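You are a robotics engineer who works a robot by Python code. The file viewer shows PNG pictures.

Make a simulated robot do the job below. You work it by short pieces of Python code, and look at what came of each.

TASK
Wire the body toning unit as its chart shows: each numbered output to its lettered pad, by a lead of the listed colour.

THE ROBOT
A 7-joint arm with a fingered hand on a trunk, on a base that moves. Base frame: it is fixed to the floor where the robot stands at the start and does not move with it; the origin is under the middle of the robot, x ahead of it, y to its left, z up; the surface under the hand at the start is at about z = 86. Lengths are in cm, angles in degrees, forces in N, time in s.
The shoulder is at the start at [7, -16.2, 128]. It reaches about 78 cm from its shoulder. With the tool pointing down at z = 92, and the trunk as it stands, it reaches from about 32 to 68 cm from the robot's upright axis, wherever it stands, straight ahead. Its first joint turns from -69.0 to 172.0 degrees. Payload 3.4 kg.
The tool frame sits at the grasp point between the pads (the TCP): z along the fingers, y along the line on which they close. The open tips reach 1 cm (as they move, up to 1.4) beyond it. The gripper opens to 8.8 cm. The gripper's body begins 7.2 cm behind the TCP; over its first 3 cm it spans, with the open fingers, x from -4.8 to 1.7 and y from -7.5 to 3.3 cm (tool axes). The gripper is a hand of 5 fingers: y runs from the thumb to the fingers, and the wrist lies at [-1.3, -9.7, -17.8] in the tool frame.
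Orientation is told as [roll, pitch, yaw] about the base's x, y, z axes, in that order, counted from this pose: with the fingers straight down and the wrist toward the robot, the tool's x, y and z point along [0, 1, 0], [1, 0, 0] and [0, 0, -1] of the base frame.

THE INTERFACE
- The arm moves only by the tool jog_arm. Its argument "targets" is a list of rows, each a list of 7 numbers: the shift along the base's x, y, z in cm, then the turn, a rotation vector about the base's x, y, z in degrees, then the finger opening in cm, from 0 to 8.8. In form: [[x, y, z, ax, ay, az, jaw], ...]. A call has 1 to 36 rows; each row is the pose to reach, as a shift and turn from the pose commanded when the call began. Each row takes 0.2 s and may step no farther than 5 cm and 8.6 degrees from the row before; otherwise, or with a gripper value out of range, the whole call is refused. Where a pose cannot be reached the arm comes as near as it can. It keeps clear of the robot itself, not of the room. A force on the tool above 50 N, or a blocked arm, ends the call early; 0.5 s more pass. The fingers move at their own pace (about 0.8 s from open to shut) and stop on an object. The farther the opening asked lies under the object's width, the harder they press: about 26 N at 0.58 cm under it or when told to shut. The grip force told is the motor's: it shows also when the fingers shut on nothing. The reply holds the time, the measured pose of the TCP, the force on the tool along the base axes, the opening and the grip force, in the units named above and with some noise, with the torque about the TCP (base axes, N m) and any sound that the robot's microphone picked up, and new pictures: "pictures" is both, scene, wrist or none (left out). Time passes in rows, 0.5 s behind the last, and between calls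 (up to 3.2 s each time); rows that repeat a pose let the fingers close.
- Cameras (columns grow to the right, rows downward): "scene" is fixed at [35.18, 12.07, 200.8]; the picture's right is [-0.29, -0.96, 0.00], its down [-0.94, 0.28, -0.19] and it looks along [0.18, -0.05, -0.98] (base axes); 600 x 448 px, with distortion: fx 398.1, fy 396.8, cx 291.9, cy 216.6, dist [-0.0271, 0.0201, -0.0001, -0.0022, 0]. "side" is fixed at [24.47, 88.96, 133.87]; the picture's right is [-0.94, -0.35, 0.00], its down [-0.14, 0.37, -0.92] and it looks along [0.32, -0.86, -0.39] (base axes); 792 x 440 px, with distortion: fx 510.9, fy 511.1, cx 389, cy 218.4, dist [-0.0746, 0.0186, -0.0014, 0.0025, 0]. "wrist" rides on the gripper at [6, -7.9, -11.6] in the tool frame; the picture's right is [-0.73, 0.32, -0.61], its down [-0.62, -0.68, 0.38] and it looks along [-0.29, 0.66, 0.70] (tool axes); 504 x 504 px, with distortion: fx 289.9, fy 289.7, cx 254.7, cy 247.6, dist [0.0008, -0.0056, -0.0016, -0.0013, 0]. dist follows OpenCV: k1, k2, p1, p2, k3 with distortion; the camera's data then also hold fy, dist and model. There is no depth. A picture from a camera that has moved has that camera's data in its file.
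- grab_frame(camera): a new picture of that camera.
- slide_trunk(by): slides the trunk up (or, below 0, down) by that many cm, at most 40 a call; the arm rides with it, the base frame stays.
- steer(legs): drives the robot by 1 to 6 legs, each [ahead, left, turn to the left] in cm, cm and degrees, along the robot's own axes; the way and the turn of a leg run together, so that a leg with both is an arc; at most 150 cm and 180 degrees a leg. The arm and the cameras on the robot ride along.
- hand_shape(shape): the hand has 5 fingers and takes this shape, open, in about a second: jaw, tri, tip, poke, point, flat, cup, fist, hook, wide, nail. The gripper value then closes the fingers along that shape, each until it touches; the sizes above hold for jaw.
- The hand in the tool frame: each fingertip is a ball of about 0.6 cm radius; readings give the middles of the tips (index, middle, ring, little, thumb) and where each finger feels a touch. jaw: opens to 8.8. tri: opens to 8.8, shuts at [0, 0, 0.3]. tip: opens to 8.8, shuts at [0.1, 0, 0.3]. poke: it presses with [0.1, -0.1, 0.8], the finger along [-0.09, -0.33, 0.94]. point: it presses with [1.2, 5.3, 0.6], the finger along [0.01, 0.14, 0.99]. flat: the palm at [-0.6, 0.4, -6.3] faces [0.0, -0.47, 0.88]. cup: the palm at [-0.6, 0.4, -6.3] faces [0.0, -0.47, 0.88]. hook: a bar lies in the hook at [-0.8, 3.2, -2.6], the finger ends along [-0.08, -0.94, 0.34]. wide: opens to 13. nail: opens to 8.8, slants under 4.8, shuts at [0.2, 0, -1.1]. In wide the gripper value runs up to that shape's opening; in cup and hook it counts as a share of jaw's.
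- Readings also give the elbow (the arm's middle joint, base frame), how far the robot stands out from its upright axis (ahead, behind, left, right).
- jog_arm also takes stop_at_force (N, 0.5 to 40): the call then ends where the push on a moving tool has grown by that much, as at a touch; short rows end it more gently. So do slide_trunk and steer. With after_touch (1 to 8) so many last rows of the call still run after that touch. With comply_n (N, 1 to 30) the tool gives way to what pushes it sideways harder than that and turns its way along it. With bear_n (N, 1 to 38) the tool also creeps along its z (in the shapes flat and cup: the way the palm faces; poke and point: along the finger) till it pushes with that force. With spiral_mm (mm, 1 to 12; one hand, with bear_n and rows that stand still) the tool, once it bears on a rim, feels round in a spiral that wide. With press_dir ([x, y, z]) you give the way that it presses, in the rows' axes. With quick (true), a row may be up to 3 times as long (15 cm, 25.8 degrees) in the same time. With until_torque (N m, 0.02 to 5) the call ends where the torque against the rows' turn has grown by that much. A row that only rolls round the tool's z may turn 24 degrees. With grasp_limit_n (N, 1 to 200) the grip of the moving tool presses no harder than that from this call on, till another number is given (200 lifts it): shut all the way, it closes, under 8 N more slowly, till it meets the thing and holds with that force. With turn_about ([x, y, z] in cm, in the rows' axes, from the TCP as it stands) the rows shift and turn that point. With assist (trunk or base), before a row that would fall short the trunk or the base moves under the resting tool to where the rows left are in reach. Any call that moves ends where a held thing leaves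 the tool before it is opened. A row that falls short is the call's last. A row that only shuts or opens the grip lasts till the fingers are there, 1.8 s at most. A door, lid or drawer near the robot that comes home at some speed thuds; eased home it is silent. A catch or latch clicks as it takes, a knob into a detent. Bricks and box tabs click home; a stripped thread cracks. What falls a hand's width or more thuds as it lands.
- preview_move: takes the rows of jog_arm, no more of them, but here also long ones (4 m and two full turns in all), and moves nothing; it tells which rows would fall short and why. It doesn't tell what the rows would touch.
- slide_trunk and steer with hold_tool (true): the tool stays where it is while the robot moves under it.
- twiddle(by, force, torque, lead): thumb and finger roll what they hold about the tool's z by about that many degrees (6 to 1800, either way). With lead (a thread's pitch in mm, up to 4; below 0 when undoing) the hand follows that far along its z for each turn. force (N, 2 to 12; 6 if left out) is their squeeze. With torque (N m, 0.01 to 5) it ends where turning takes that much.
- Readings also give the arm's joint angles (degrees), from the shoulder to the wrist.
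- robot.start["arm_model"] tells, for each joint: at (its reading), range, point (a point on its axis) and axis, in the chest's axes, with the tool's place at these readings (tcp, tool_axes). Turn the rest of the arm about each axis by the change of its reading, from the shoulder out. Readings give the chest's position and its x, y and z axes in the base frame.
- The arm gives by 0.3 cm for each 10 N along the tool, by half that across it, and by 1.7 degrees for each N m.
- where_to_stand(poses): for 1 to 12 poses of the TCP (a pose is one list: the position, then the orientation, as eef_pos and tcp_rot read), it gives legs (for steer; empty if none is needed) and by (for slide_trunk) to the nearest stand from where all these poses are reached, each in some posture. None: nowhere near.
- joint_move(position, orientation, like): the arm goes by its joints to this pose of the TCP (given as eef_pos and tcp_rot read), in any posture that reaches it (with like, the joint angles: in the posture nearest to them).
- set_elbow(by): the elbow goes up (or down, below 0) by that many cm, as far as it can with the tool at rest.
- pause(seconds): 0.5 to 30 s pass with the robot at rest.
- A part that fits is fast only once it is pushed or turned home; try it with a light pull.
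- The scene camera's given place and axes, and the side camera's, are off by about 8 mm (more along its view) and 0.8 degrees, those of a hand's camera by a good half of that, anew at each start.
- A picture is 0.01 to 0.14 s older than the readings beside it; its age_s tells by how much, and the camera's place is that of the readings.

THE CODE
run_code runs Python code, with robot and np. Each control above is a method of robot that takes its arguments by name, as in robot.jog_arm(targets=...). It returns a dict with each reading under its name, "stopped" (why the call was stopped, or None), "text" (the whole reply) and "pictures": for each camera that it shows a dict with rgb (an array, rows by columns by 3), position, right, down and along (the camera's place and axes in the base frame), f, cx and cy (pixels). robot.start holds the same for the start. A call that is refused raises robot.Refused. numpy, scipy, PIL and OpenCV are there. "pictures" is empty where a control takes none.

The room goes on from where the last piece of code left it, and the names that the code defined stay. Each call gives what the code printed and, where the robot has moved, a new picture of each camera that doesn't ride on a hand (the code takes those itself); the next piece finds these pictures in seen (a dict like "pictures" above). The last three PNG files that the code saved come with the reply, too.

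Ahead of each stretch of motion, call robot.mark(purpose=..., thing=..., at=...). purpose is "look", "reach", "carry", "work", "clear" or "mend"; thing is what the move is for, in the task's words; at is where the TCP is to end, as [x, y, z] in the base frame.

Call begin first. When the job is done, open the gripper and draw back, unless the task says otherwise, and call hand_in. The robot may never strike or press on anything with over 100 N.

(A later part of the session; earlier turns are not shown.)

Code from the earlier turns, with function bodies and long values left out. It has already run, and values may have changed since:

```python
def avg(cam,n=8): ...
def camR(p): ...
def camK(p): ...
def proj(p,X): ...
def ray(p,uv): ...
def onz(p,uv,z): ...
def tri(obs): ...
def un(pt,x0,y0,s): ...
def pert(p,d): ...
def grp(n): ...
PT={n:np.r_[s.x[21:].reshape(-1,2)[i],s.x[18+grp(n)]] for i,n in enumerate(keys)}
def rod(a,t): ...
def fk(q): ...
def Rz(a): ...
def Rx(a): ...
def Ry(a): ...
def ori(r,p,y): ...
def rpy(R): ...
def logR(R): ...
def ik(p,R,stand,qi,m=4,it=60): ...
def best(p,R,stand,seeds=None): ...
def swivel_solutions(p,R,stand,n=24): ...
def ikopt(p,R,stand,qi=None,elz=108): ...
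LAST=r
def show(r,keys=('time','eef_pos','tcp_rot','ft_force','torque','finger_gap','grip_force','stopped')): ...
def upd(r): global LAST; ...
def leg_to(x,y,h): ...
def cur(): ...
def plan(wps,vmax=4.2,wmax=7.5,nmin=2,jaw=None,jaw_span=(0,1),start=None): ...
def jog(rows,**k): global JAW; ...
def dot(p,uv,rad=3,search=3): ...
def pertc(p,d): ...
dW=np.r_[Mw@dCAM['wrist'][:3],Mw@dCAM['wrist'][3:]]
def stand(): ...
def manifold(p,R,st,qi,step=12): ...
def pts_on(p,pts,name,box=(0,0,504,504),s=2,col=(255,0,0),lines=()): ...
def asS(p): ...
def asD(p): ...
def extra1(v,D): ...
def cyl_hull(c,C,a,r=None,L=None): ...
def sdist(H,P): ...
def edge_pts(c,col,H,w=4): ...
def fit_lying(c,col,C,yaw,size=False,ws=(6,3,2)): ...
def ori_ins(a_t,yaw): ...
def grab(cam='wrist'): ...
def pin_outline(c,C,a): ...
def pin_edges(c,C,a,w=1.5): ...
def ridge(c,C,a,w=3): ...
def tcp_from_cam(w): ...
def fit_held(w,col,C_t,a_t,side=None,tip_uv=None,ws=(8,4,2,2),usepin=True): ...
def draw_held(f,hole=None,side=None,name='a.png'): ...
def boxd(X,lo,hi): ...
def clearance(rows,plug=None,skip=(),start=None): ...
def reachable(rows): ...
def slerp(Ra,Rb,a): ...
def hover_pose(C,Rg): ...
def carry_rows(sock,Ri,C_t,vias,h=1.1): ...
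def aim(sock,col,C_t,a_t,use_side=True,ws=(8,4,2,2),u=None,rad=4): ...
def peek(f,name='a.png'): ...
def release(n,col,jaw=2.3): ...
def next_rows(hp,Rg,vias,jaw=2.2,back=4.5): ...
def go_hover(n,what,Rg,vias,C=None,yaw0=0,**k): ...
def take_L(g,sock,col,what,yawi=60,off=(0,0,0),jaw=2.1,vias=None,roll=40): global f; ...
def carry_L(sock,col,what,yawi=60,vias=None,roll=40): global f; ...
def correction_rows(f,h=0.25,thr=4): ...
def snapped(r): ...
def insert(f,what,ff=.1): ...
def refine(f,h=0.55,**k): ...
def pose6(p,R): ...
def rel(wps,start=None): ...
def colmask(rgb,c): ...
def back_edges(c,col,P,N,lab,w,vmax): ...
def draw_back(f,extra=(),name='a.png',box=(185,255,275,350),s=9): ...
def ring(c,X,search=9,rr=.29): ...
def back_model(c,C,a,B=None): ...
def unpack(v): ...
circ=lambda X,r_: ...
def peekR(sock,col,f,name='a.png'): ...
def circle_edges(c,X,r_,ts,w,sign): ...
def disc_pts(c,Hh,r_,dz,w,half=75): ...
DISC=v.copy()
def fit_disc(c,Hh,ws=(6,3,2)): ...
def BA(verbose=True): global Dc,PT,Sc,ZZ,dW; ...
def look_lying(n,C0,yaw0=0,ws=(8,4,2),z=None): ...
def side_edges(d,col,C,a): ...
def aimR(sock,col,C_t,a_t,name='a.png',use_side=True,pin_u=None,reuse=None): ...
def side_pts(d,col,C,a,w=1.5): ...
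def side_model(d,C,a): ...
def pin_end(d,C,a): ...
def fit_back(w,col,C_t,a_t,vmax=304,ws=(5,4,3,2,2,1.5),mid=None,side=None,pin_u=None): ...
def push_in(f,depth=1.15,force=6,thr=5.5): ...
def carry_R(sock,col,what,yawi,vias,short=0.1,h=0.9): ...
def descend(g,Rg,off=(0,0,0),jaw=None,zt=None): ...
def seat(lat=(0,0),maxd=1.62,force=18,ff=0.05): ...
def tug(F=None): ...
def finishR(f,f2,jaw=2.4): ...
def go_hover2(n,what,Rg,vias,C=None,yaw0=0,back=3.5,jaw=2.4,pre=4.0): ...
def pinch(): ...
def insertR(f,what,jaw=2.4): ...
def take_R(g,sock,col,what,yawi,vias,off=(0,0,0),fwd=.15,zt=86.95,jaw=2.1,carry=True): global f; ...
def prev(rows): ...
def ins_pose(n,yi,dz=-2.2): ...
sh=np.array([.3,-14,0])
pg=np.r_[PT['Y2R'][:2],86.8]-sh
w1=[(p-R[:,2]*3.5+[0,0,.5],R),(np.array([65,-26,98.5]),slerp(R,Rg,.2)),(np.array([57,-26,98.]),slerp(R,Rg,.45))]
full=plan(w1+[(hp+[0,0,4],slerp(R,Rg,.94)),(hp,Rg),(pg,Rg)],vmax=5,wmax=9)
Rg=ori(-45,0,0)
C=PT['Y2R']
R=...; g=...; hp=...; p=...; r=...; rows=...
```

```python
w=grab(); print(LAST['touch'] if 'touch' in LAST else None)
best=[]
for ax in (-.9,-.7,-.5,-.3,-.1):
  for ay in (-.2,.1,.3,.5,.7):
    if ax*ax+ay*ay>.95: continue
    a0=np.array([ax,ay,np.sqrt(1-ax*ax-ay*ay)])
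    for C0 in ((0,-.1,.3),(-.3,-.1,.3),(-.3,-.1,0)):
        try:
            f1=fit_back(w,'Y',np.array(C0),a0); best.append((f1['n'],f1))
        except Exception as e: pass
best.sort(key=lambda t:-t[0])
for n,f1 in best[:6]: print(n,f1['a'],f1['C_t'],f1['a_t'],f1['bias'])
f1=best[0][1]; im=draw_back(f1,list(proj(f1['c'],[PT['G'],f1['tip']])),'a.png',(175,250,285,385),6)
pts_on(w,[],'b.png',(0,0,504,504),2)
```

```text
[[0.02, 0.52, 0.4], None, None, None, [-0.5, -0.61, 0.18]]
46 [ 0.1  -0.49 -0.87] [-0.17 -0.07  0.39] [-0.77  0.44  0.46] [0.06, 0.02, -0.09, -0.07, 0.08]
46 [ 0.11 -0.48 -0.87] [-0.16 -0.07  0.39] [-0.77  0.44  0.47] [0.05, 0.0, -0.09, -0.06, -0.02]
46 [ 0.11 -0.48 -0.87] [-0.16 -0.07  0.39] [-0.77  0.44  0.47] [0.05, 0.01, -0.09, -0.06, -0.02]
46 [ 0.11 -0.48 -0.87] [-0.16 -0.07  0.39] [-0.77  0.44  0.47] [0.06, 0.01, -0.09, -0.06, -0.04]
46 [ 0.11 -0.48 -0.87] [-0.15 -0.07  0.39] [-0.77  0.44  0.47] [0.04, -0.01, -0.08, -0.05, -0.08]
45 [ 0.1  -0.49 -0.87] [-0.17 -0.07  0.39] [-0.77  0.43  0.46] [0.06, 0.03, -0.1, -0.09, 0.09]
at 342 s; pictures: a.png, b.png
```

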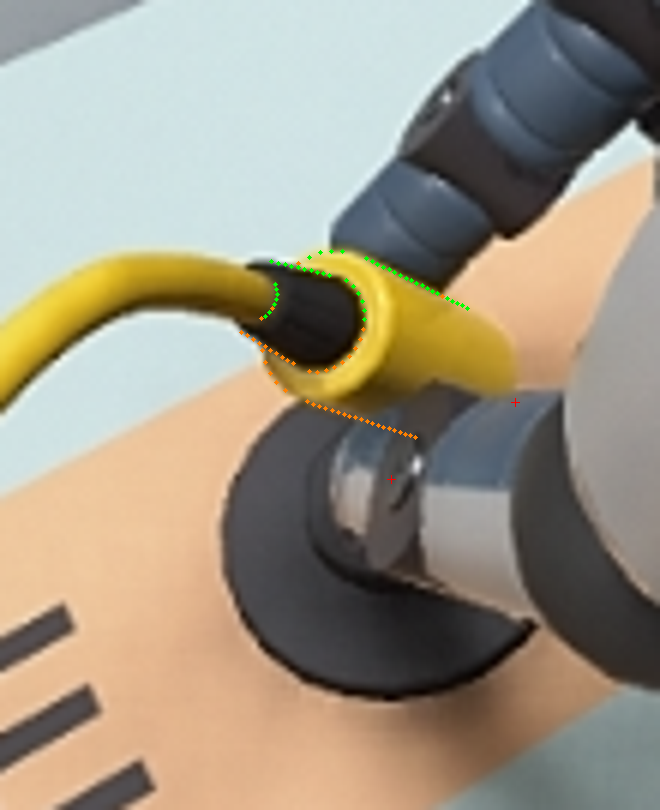

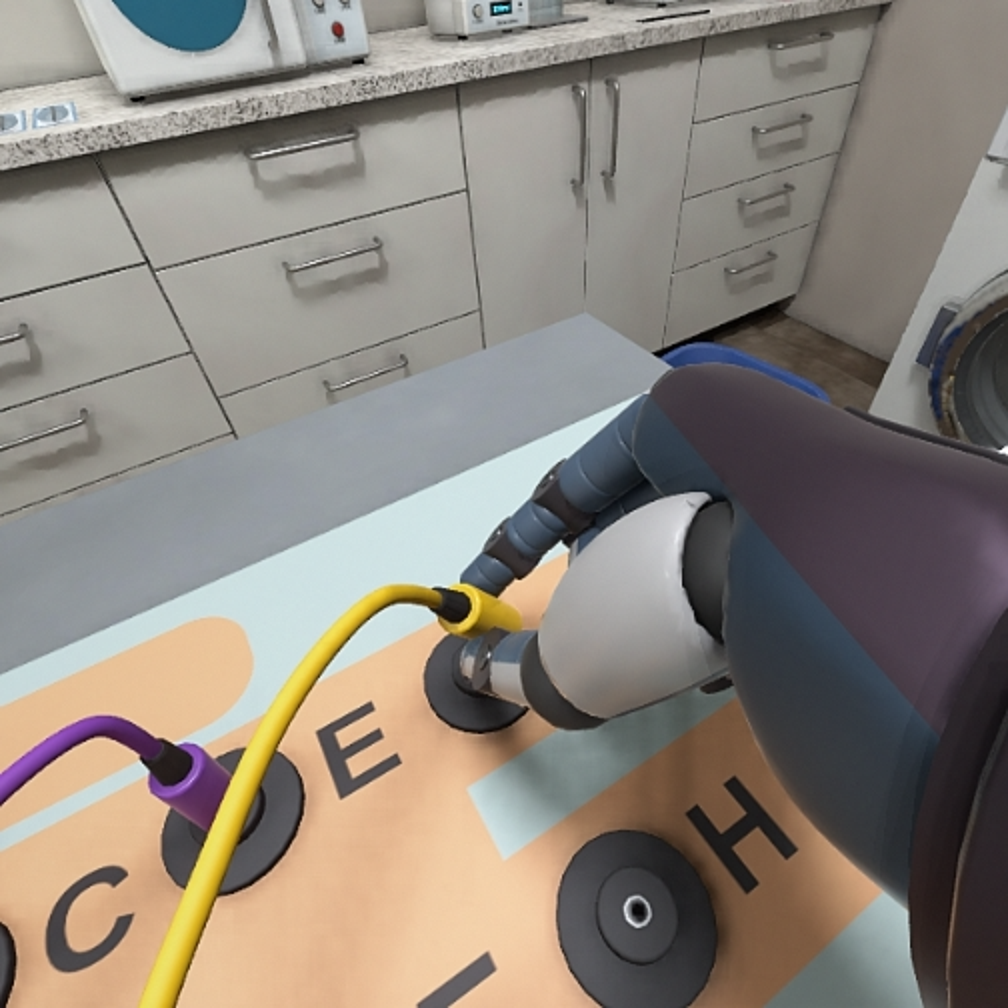

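```python
robot.mark(purpose='mend',thing='yellow lead plug skewed in the pinch',at=list(LAST['eef_pos']))
r=jog([[0,0,0,0,0,0,0]]*3,grasp_limit_n=3.5); show(r); print(r['fingertips'],r.get('touch'))
def multi_fit(w,col,starts):
    best=[]
    for C0,a0 in starts:
        try: f1=fit_back(w,col,np.array(C0,float),np.array(a0,float)); best.append(f1)
        except Exception as e: pass
    return max(best,key=lambda f:f['n'])
ST=[(C0,(ax,ay,np.sqrt(1-ax*ax-ay*ay))) for ax in (-.85,-.7,-.5) for ay in (-.2,0,.2,.45) for C0 in ((.25,-.1,.25),(-.15,-.1,.35))]
w=grab(); f1=multi_fit(w,'Y',ST); print(f1['n'],f1['a'],f1['C_t'],f1['a_t'],f1['bias'],PT['G']-f1['tip'])
im=draw_back(f1,list(proj(f1['c'],[PT['G'],f1['tip']])),'a.png',(175,250,285,385),6)
```

```text
time=343.4 | eef_pos=[80.2, -28.84, 92.13] | tcp_rot=[43.9, -0.1, -49.8] | ft_force=[-0.1, -0.3, -0.7] | torque=[0.03, -0.02, -0.01] | finger_gap=0.4 | grip_force=2.9 | stopped=None
[[0.08, 0.75, 0.35], [-0.69, -0.31, -4.58], [-2.12, -0.49, -5.16], [-3.01, -0.62, -5.74], [-0.64, -1.0, 0.2]] [[0.04, 0.52, 0.43], None, None, None, [-0.34, -0.72, 0.33]]
52 [ 0.02 -0.43 -0.9 ] [-0.07 -0.12  0.45] [-0.82  0.34  0.47] [0.07, -0.06, -0.1, 0.04, 0.42] [ 0.4   1.08 -0.46]
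at 344 s; pictures: scene, side, a.png
```

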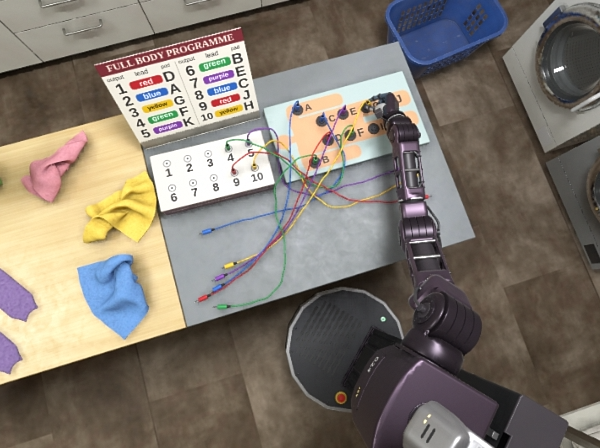

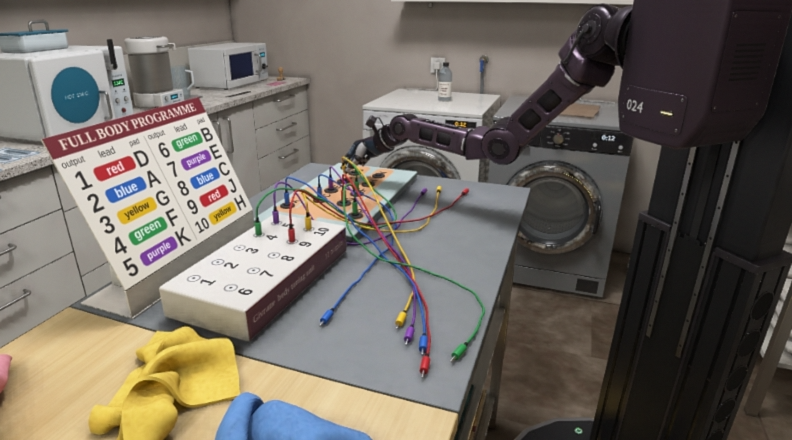

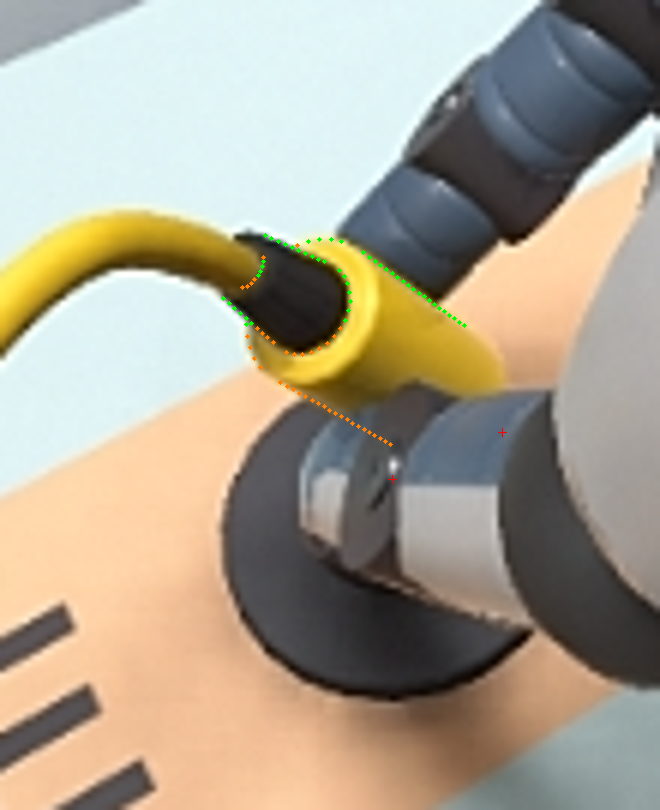

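```python
print(DISC)
c=pertc(w,dW)
X=onz(c,np.array([(597,912),(679,915),(637,868),(638,960)])/2-.25,88.93); print(X, X[:,:2].mean(0), np.linalg.norm(X[:,:2]-X[:,:2].mean(0),axis=1))
d=asD(avg('side',8)); u=proj(d,PT['G'])[0]; x0,y0=int(u[0])-30,int(u[1])-40
pts_on(d,proj(d,[f1['tip'],f1['C']-f1['a']*2.3,PT['G']]),'a.png',(x0,y0,x0+80,y0+70),12)
s=asS(avg('scene',8)); pts_on(s,proj(s,[f1['tip'],f1['C']-f1['a']*2.3,PT['G']]),'b.png',(280,80,440,230),6)
# how would the hand stand if the plug were made upright by turning the hand alone
rv=np.cross(f1['a'],[0,0,-1.]); ang=np.degrees(np.arcsin(np.linalg.norm(rv))); rv=rv/np.linalg.norm(rv)*ang; print(rv)
ff=dict(f1); ff['H']=PT['G']; rows=correction_rows(ff,h=-.5,thr=3); print(clearance(rows),prev(rows))
```

```text
[1.79 0.83]
[[ 73.72 -27.66  88.93]
 [ 72.75 -29.13  88.93]
 [ 73.92 -28.94  88.93]
 [ 72.61 -27.88  88.93]] [ 73.25 -28.4 ] [0.88 0.89 0.86 0.83]
[25.34  0.98  0.  ]
{'board': (0.9, 7, 13)} ok
at 344 s; pictures: scene, side, a.png, b.png
```

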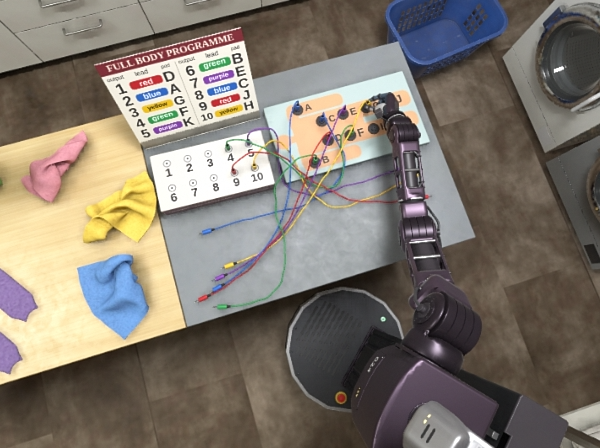

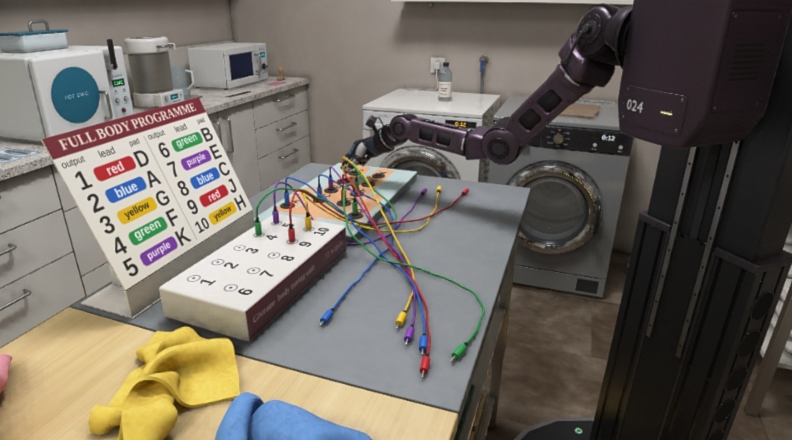

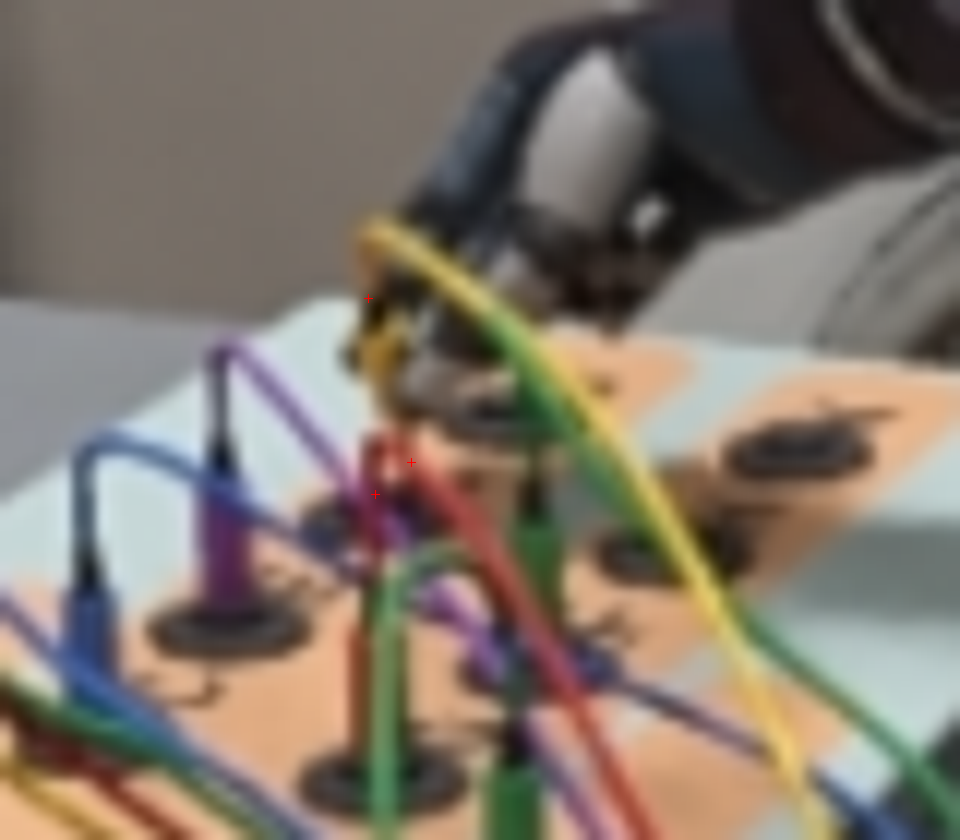

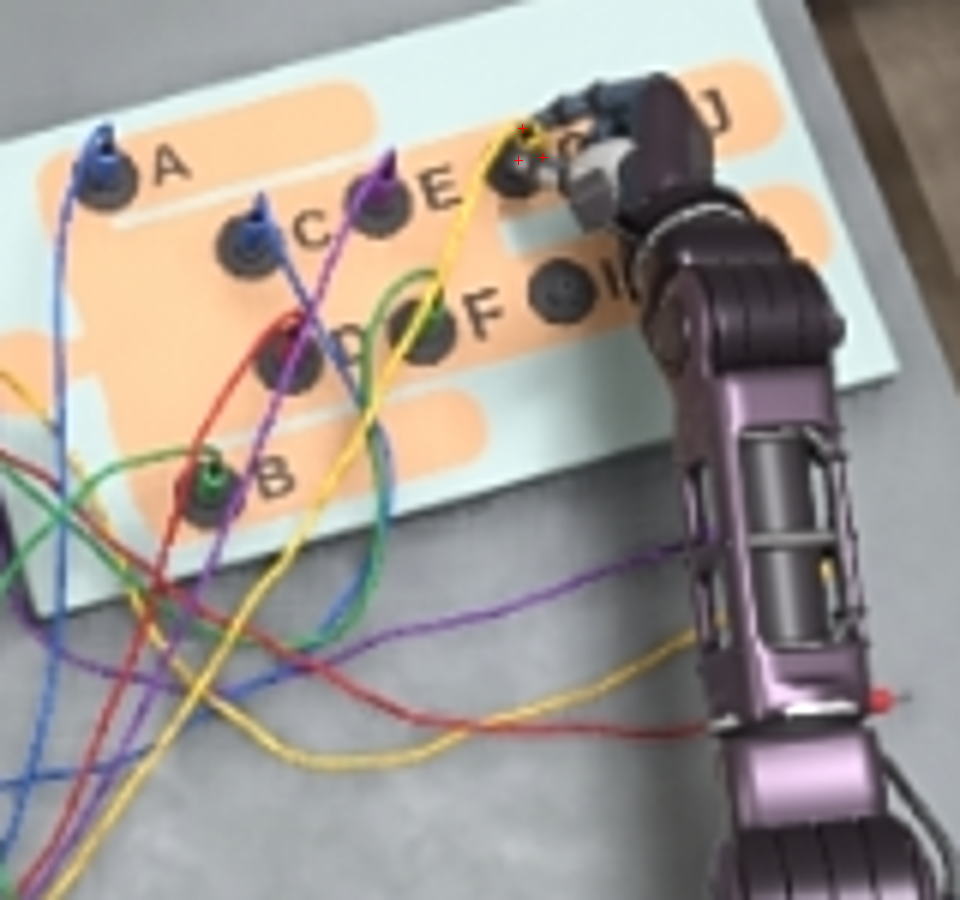

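```python
robot.mark(purpose='mend',thing='right the yellow lead plug against the boss of pad G',at=[80.55,-28.0,91.7])
e=PT['G']-f1['tip']+[-.04,.03,-.03]; dx=e[0]+.02; y1=e[1]+1.35; z1=e[2]-.25
rows=[[dx*.4,y1*.35,0],[dx*.85,y1*.8,-.05],[dx,y1,-.25],[dx,y1,z1*.85],[dx,y1-.1,z1],[dx,y1-.3,z1],[dx,y1-.55,z1+.08],[dx,y1-.85,z1+.19],[dx,y1-1.15,z1+.24],[dx,y1-1.4,z1+.26],[dx,y1-1.55,z1+.26]]
rows=np.c_[rows,np.zeros((len(rows),4))]; print(rows[:,:3].round(2),clearance(rows))
r=jog(rows,stop_at_force=3.5,grasp_limit_n=5); show(r); print(r['fingertips'],r.get('touch'))
w=grab(); f1=multi_fit(w,'Y',ST); print(f1['n'],f1['a'],f1['C_t'],f1['a_t'],f1['bias'],PT['G']-f1['tip'])
im=draw_back(f1,list(proj(f1['c'],[PT['G'],f1['tip']])),'a.png',(175,250,285,385),6)
```

```text
[[ 0.15  0.86  0.  ]
 [ 0.32  1.96 -0.05]
 [ 0.38  2.46 -0.25]
 [ 0.38  2.46 -0.63]
 [ 0.38  2.36 -0.74]
 [ 0.38  2.16 -0.74]
 [ 0.38  1.91 -0.66]
 [ 0.38  1.61 -0.55]
 [ 0.38  1.31 -0.5 ]
 [ 0.38  1.06 -0.48]
 [ 0.38  0.91 -0.48]] {}
time=347.2 | eef_pos=[80.67, -27.87, 91.6] | tcp_rot=[44.0, -0.1, -49.7] | ft_force=[0.6, 0.6, -1.2] | torque=[0.01, -0.03, 0.03] | finger_gap=0.42 | grip_force=2.9 | stopped=None
[[0.08, 0.75, 0.35], [-0.69, -0.31, -4.58], [-2.08, -0.52, -5.09], [-3.01, -0.62, -5.74], [-0.39, -1.22, 0.29]] [[-0.02, 0.5, 0.37], None, None, None, [-0.23, -0.7, 0.18]]
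42 [ 0.28 -0.11 -0.95] [-0.08 -0.07  0.43] [-0.56  0.26  0.78] [0.13, 0.01, -0.23, -0.02, 0.17] [-0.86 -0.55  0.13]
at 348 s; pictures: scene, side, a.png
```

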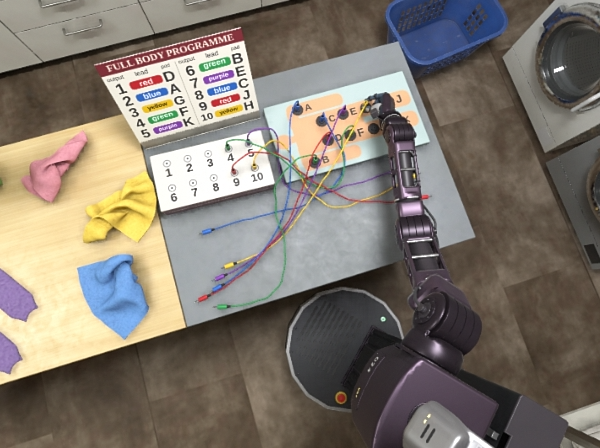

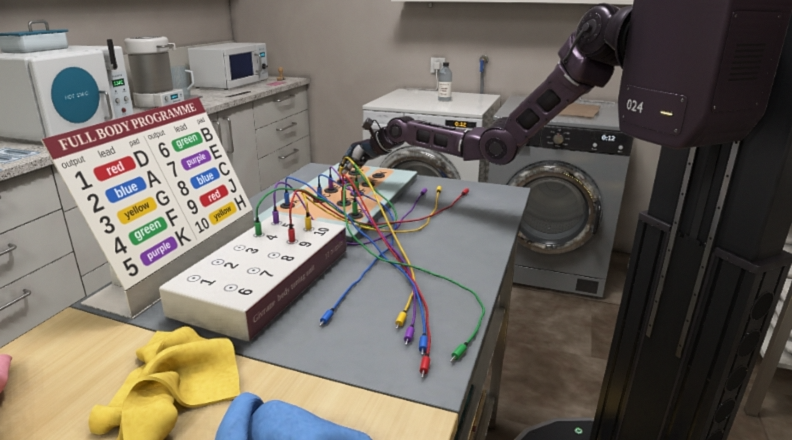

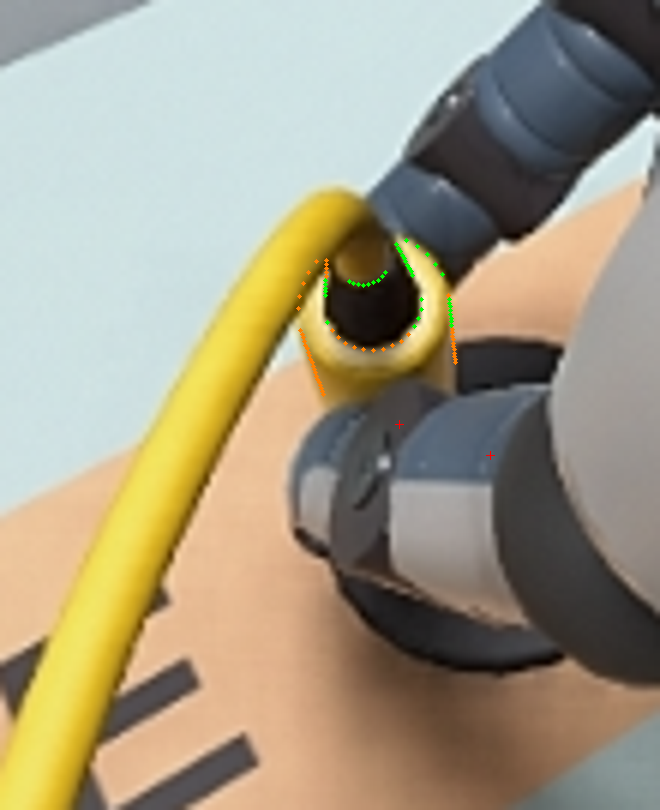

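```python
robot.mark(purpose='carry',thing='yellow lead plug for pad G',at=[80.3,-28.7,92.2])
ff=dict(f1); ff['H']=PT['G']; rows=np.array(correction_rows(ff,h=.6,thr=3)); print(rows.round(2))
last=rows[-1]; rows=[np.r_[0,0,.3,0,0,0,0],np.r_[last[:2]*.1,.65,last[3:6]*.15,0]]+[np.r_[last[:2]*a,last[2]+.15*(1-a),last[3:6]*a,0] for a in (.35,.6,.85,1,1)]
print(clearance(rows))
if reachable(rows):
    r=jog(rows); show(r); print(r['fingertips'],r.get('touch'),r['joint angles'])
    w=grab(); f1=multi_fit(w,'Y',ST+[(f1['C_t'],f1['a_t'])]); f=aimR('G','Y',f1['C_t'],f1['a_t'],use_side=False)
```

```text
[[-0.   -0.18  0.14  1.29  3.25  0.    0.  ]
 [-0.01 -0.35  0.28  2.58  6.5   0.    0.  ]
 [-0.01 -0.53  0.43  3.87  9.75  0.    0.  ]
 [-0.02 -0.71  0.57  5.17 13.    0.    0.  ]
 [-0.02 -0.88  0.71  6.46 16.26  0.    0.  ]
 [-0.02 -0.88  0.85  6.46 16.26  0.    0.  ]]
{}
time=349.9 | eef_pos=[80.57, -28.75, 92.5] | tcp_rot=[35.4, 15.7, -51.0] | ft_force=[-0.7, 0.1, 0.1] | torque=[0.02, 0.01, -0.01] | finger_gap=0.42 | grip_force=3.1 | stopped=None
[[0.08, 0.75, 0.35], [-0.69, -0.31, -4.58], [-2.08, -0.52, -5.09], [-3.01, -0.62, -5.74], [-0.39, -1.22, 0.29]] [[-0.03, 0.52, 0.45], None, None, None, [-0.29, -0.77, 0.22]] [23.1, 43.2, 43.6, 47.5, 19.5, -57.3, 50.8]
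{'a': array([-0.05, -0.06, -1.  ]), 'C_t': array([-0.09, -0.09,  0.45]), 'a_t': array([-0.62,  0.29,  0.74]), 'n': 44, 'sc': 0.001, 'bias': [-0.02, -0.05, -0.0, 0.07, 1.86]} 
  disc pts 24 camshift [-0.12  0.   -0.03] err wrist-only [ 0.1   0.12 -0.59] ERR [ 0.1   0.12 -0.59] ridge None
at 350 s; pictures: scene, side, a.png
```

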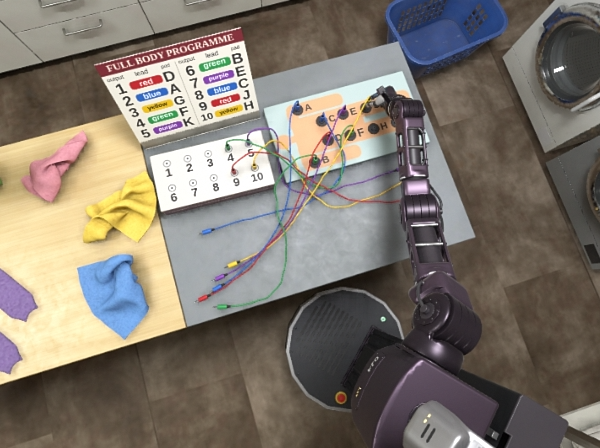

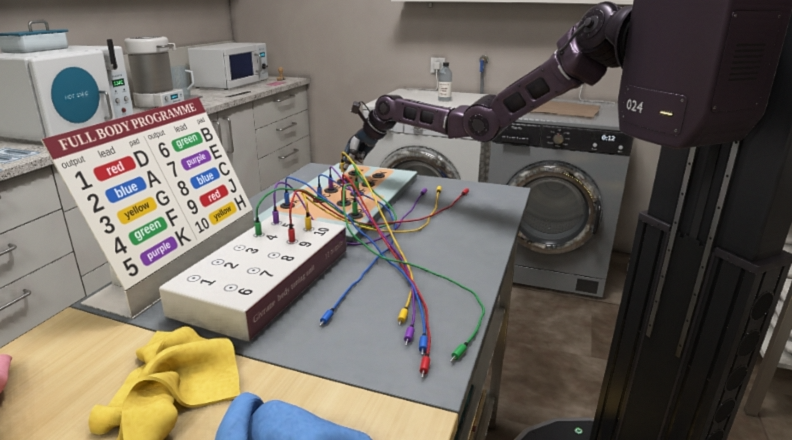

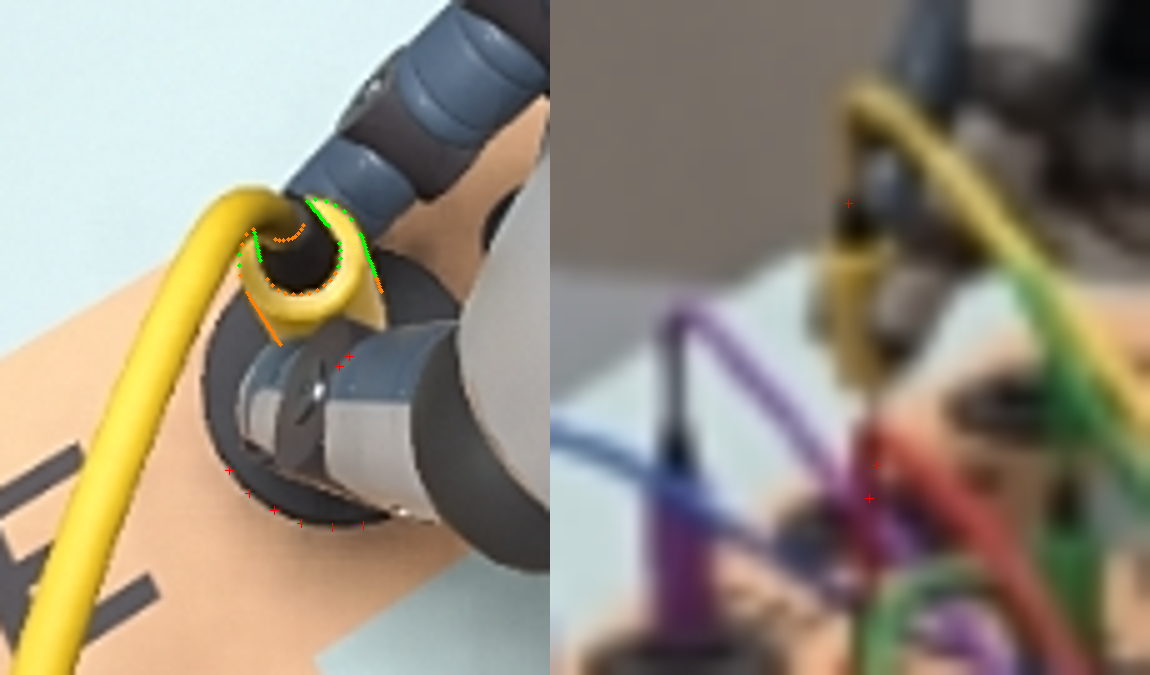

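```python
D0_=fit_back.__defaults__
def setv(v): fit_back.__defaults__=(v,)+D0_[1:]
setv(314)
for k in range(2):
    f=aimR('G','Y',f['C_t'],f['a_t'],use_side=bool(k))
```

```text
{'a': array([-0.09, -0.05, -0.99]), 'C_t': array([-0.15, -0.11,  0.49]), 'a_t': array([-0.64,  0.25,  0.73]), 'n': 72, 'sc': 0.009, 'bias': [0.03, 0.04, -0.01, -0.03, 0.92]} 
  disc pts 27 camshift [-0.13 -0.   -0.03] err wrist-only [ 0.25  0.07 -0.54] ERR [ 0.25  0.07 -0.54] ridge None
  side outline residuals [-0.12  0.19  0.6   0.3  -0.29 -0.46 -0.57]
{'a': array([-0.04, -0.06, -1.  ]), 'C_t': array([-0.01, -0.19,  0.29]), 'a_t': array([-0.61,  0.28,  0.74]), 'n': 72, 'sc': -0.005, 'bias': [0.04, -0.11, -0.06, -0.02, 1.67]} 
  disc pts 27 camshift [-0.13 -0.   -0.03] err wrist-only [ 0.23  0.08 -0.55] ERR [ 0.15  0.09 -0.79] ridge 67
at 350 s; pictures: a.png
```

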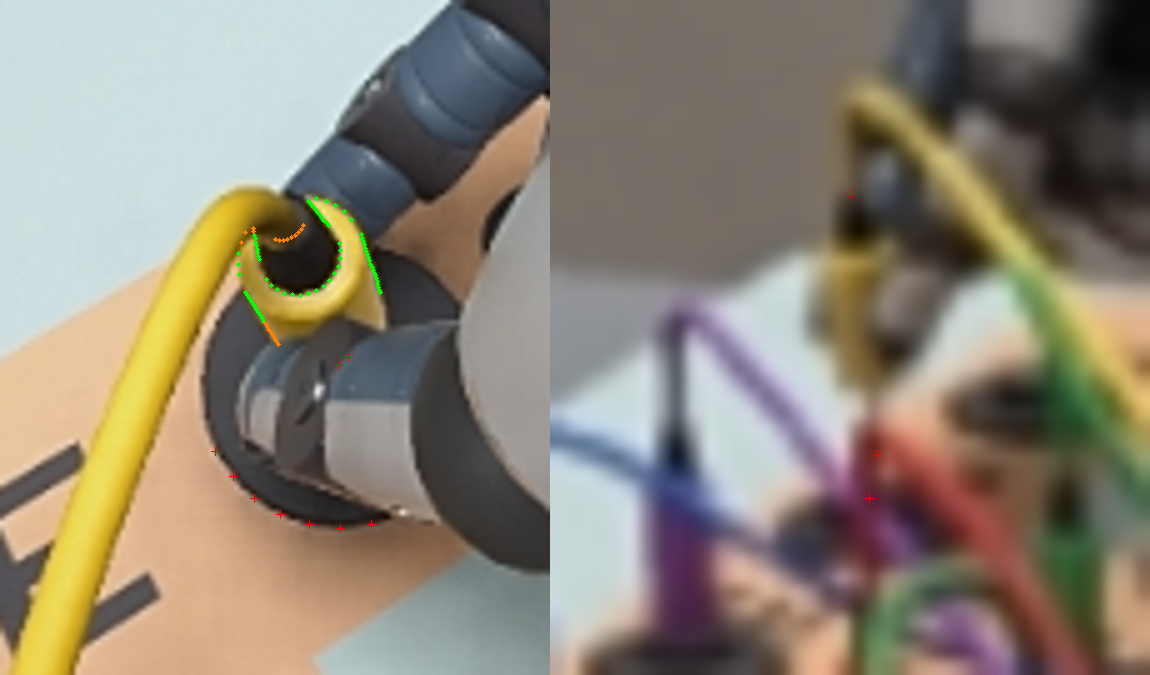

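```python
robot.mark(purpose='work',thing='yellow lead plug into pad G',at=(PT['G']+[0,0,1.4]).round(1).tolist())
f['tip']=f['tip']+[-.02,0,-.08]
r=jog(correction_rows(f,h=.35,thr=3)); show(r); print(r['fingertips'])
f=aimR('G','Y',f['C_t'],f['a_t'])
```

```text
time=350.8 | eef_pos=[80.67, -28.9, 92.26] | tcp_rot=[39.6, 16.4, -49.9] | ft_force=[-0.2, 0.7, -0.3] | torque=[-0.02, -0.01, 0.0] | finger_gap=0.42 | grip_force=2.8 | stopped=None
[[0.08, 0.75, 0.35], [-0.69, -0.31, -4.58], [-2.08, -0.52, -5.09], [-3.01, -0.62, -5.74], [-0.39, -1.22, 0.29]]
  side outline residuals [ 0.1   0.31  0.62  0.53 -0.15 -0.23 -0.34]
{'a': array([-0.01, -0.  , -1.  ]), 'C_t': array([-0.06, -0.15,  0.37]), 'a_t': array([-0.62,  0.27,  0.73]), 'n': 73, 'sc': 0.001, 'bias': [0.04, -0.03, -0.02, -0.06, 1.84]} 
  disc pts 23 camshift [-0.01  0.09 -0.01] err wrist-only [ 0.09  0.02 -0.45] ERR [ 0.05  0.03 -0.57] ridge 62
at 351 s; pictures: scene, side, a.png
```

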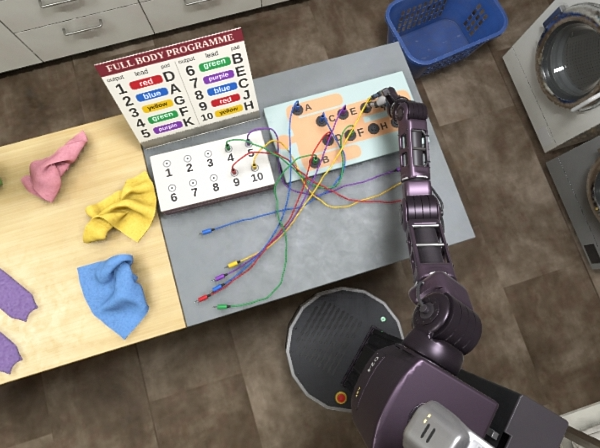

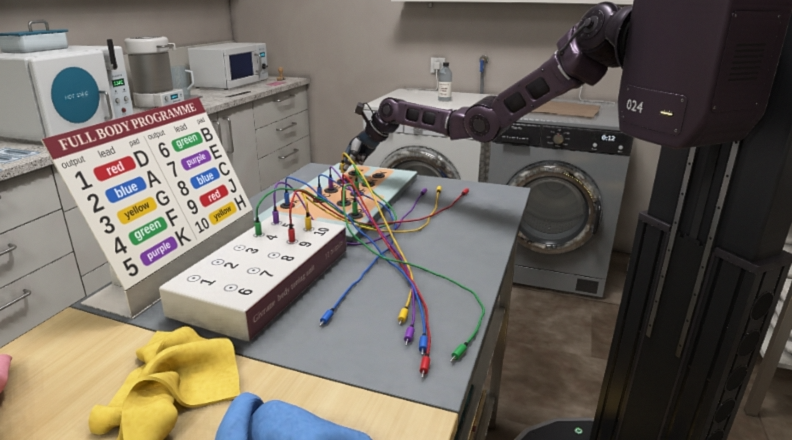

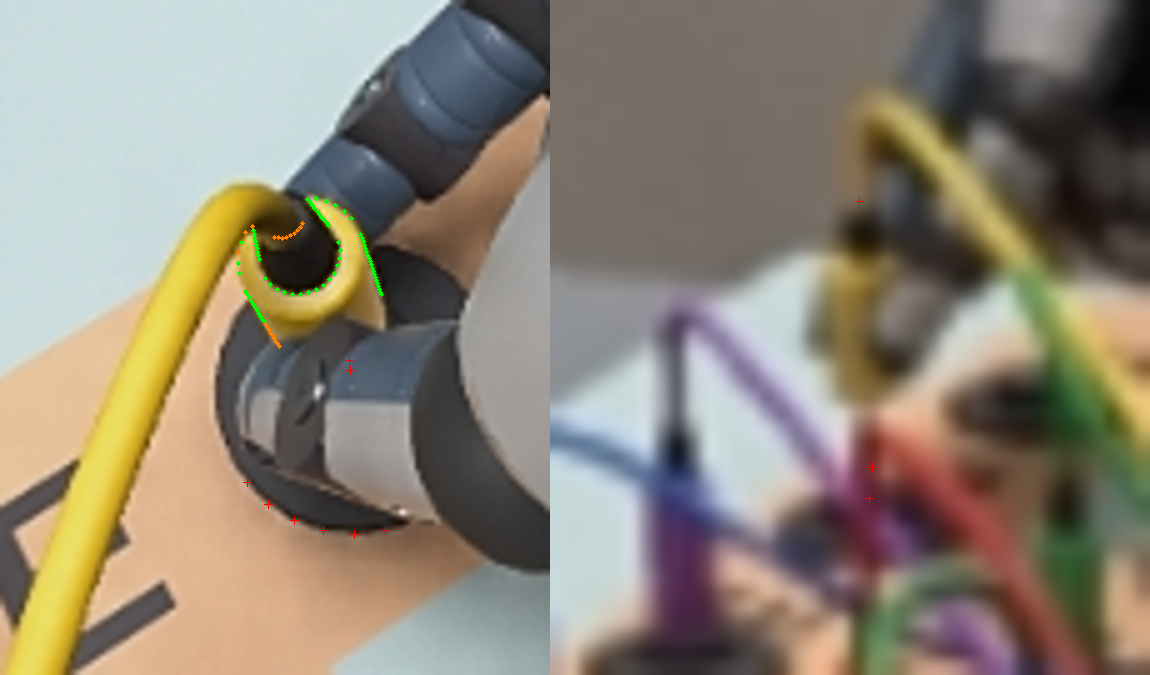

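```python
r,dep=push_in(f,depth=.9,force=2.5); print(r['fingertips'],r.get('touch'))
f=aimR('G','Y',f['C_t'],f['a_t'])
```

```text
time=353.6 | eef_pos=[80.71, -28.85, 91.4] | tcp_rot=[39.6, 16.4, -49.9] | ft_force=[-0.9, 0.6, 0.2] | torque=[0.01, -0.03, 0.02] | finger_gap=0.47 | grip_force=2.6 | stopped=stopped in row 11: the force on the tool changed by as much as was asked; the commanded pose now lies on the row's line, as far along as the tool got
depth by arm 0.29 None
[[0.08, 0.75, 0.35], [-0.69, -0.31, -4.58], [-2.08, -0.52, -5.09], [-3.01, -0.62, -5.74], [-0.39, -1.22, 0.29]] [[-0.02, 0.48, 0.39], None, None, None, [-0.2, -0.78, 0.29]]
  side outline residuals [-0.3   0.21  0.43  0.24 -0.55  0.08 -0.23]
{'a': array([-0.05, -0.02, -1.  ]), 'C_t': array([-0.03, -0.13,  0.42]), 'a_t': array([-0.65,  0.26,  0.71]), 'n': 76, 'sc': 0.004, 'bias': [0.1, -0.04, -0.09, 0.0, 0.98]} 
  disc pts 22 camshift [-0.03  0.   -0.01] err wrist-only [-0.02  0.04  0.46] ERR [-0.04  0.04  0.42] ridge 6
at 354 s; pictures: scene, side, a.png
```

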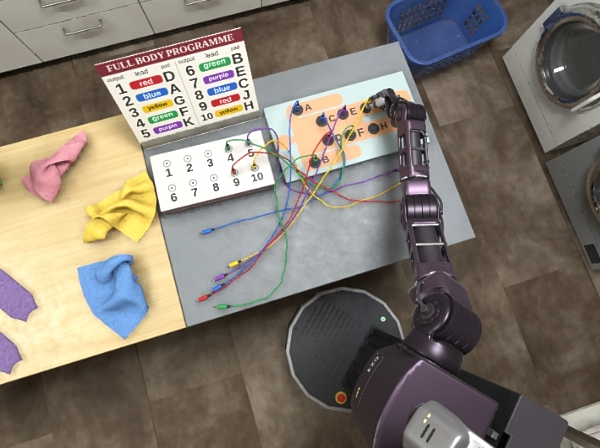

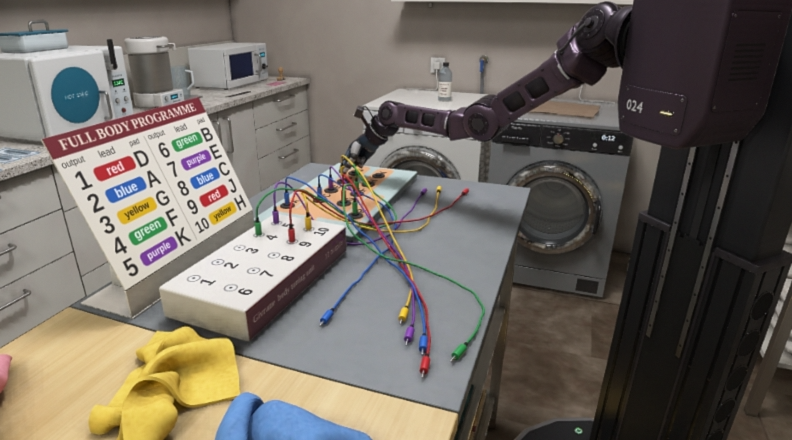

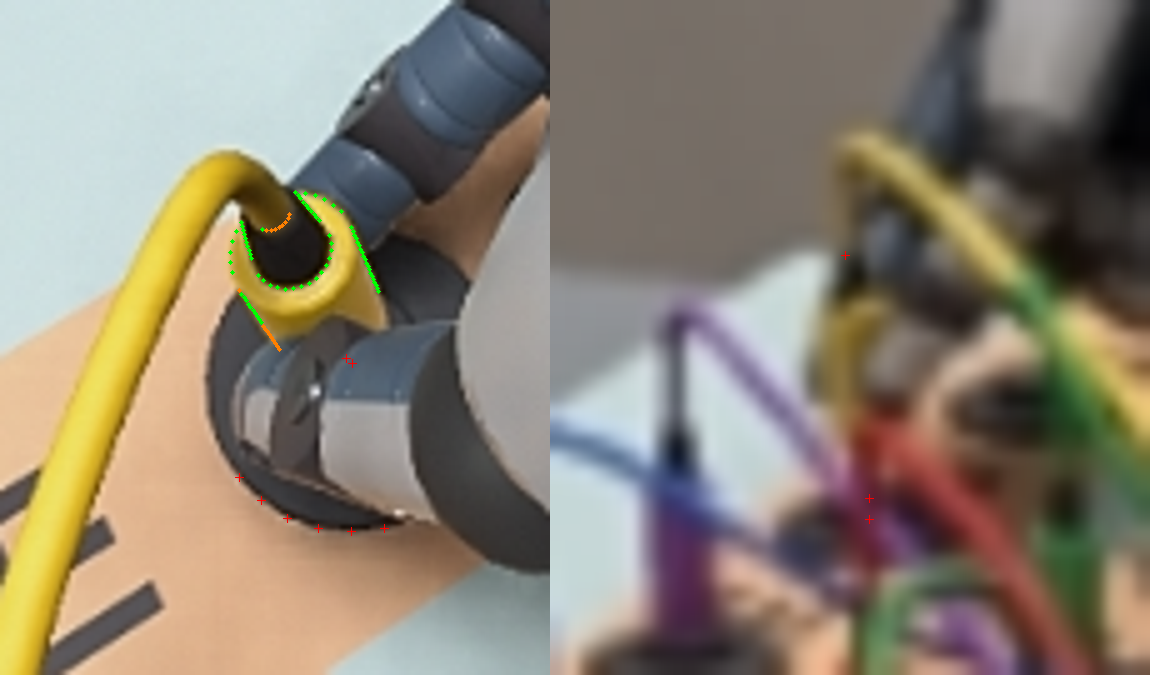

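```python
lat=np.array([-.07,-.02,0])
rows=[np.r_[lat*.5,0,0,0,0],np.r_[lat+[0,0,-.05],0,0,0,0]]+[np.r_[lat+[0,0,-z],0,0,0,0] for z in np.arange(.17,.95,.12)]
r=jog(rows,stop_at_force=8,grasp_limit_n=15); show(r); print(r['fingertips'],r.get('touch'),r.get('heard'))
f=aimR('G','Y',f['C_t'],f['a_t'],use_side=False)
```

```text
time=355.9 | eef_pos=[80.73, -28.85, 91.24] | tcp_rot=[39.7, 16.2, -50.0] | ft_force=[1.8, 2.6, 2.7] | torque=[0.0, 0.07, 0.01] | finger_gap=0.18 | grip_force=15.1 | stopped=stopped in row 9: the force on the tool changed by as much as was asked; the commanded pose now lies on the row's line, as far along as the tool got
[[0.16, 0.29, 0.23], [-0.66, -0.14, -4.87], [-2.1, -0.33, -5.55], [-3.07, -0.5, -5.9], [-1.43, -0.58, 0.01]] [[0.02, 0.1, 0.06], None, None, None, [-1.22, -0.35, 0.06]] None
{'a': array([-0.36,  0.11, -0.92]), 'C_t': array([-0.48, -0.2 ,  0.68]), 'a_t': array([-0.78, -0.05,  0.62]), 'n': 31, 'sc': -0.024, 'bias': [0.17, -1.72, -0.31, -0.15, 0.12]} 
  disc pts 9 camshift [0.03 0.02 0.01] err wrist-only [ 1.02 -0.43  0.97] ERR [ 1.02 -0.43  0.97] ridge None
at 356 s; pictures: scene, side, a.png
```

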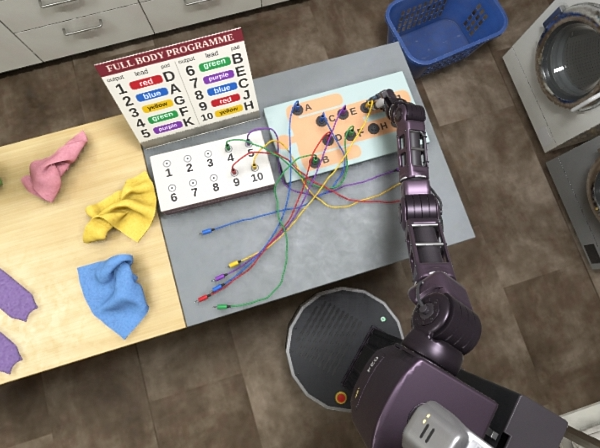

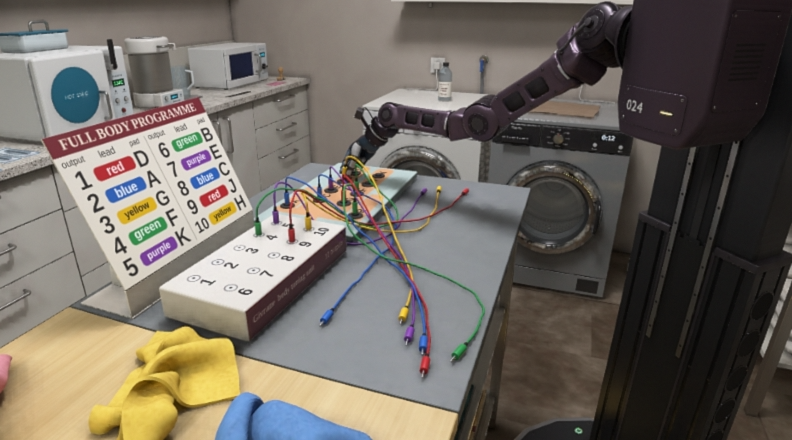

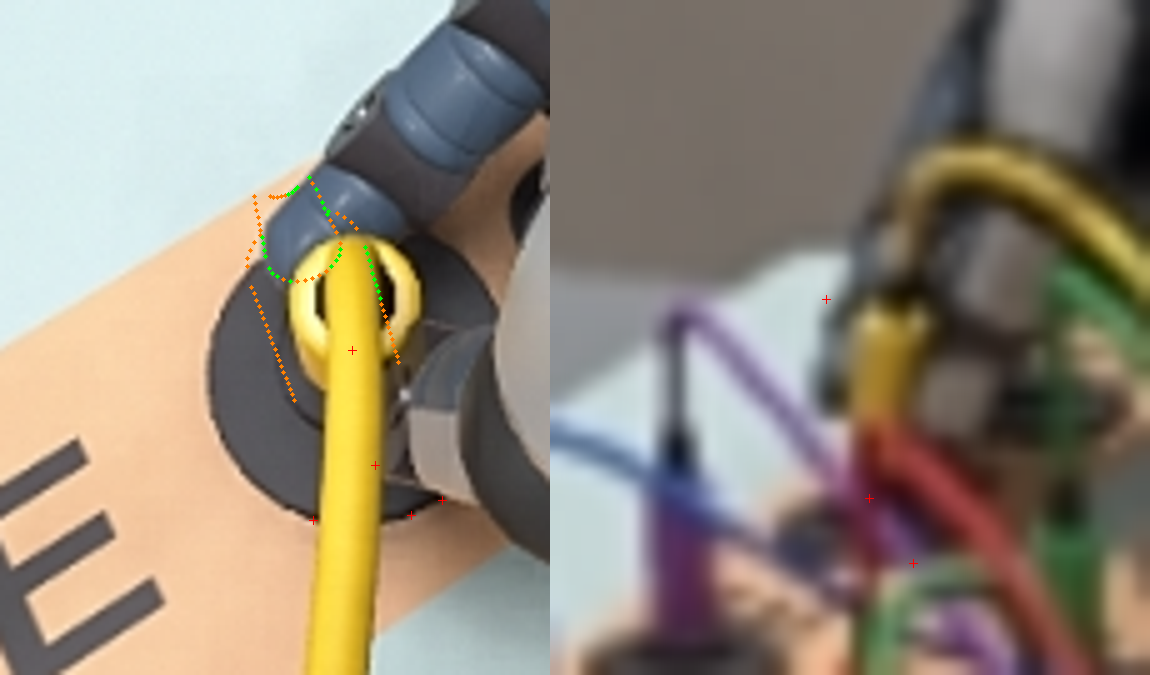

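```python
robot.mark(purpose='mend',thing='yellow lead plug skewed in the pinch at pad G',at=list(LAST['eef_pos']))
r=jog([[0,0,.03,0,0,0,0]]*3,grasp_limit_n=3); show(r); print(r['fingertips'],r.get('touch'),r.get('heard'))
ST2=[(C0,(ax,ay,np.sqrt(1-ax*ax-ay*ay))) for ax in (-.75,-.6,-.45,-.3) for ay in (.1,.3,.5) for C0 in ((0,-.1,.4),(-.3,-.1,.3),(-.5,-.15,.1))]
setv(318); w=grab(); f1=multi_fit(w,'Y',ST2); f=aimR('G','Y',f1['C_t'],f1['a_t'],use_side=False)
```

```text
time=357.0 | eef_pos=[80.74, -28.96, 91.03] | tcp_rot=[39.8, 16.2, -50.0] | ft_force=[0.7, -1.3, 2.0] | torque=[-0.02, -0.07, 0.01] | finger_gap=0.26 | grip_force=2.6 | stopped=None
[[0.15, 0.62, 0.26], [-0.73, -0.24, -4.83], [-2.09, -0.45, -5.39], [-3.06, -0.48, -5.78], [-0.88, -1.16, 0.19]] [[0.01, 0.25, 0.3], None, None, None, [-0.68, -0.76, 0.13]] None
{'a': array([-0.01,  0.03, -1.  ]), 'C_t': array([-0.11, -0.21,  0.4 ]), 'a_t': array([-0.61,  0.24,  0.75]), 'n': 79, 'sc': 0.019, 'bias': [0.12, 0.07, -0.09, -0.19, 1.07]} 
  disc pts 18 camshift [-0.01  0.12 -0.01] err wrist-only [ 0.05 -0.01  0.79] ERR [ 0.05 -0.01  0.79] ridge None
at 357 s; pictures: scene, side, a.png
```

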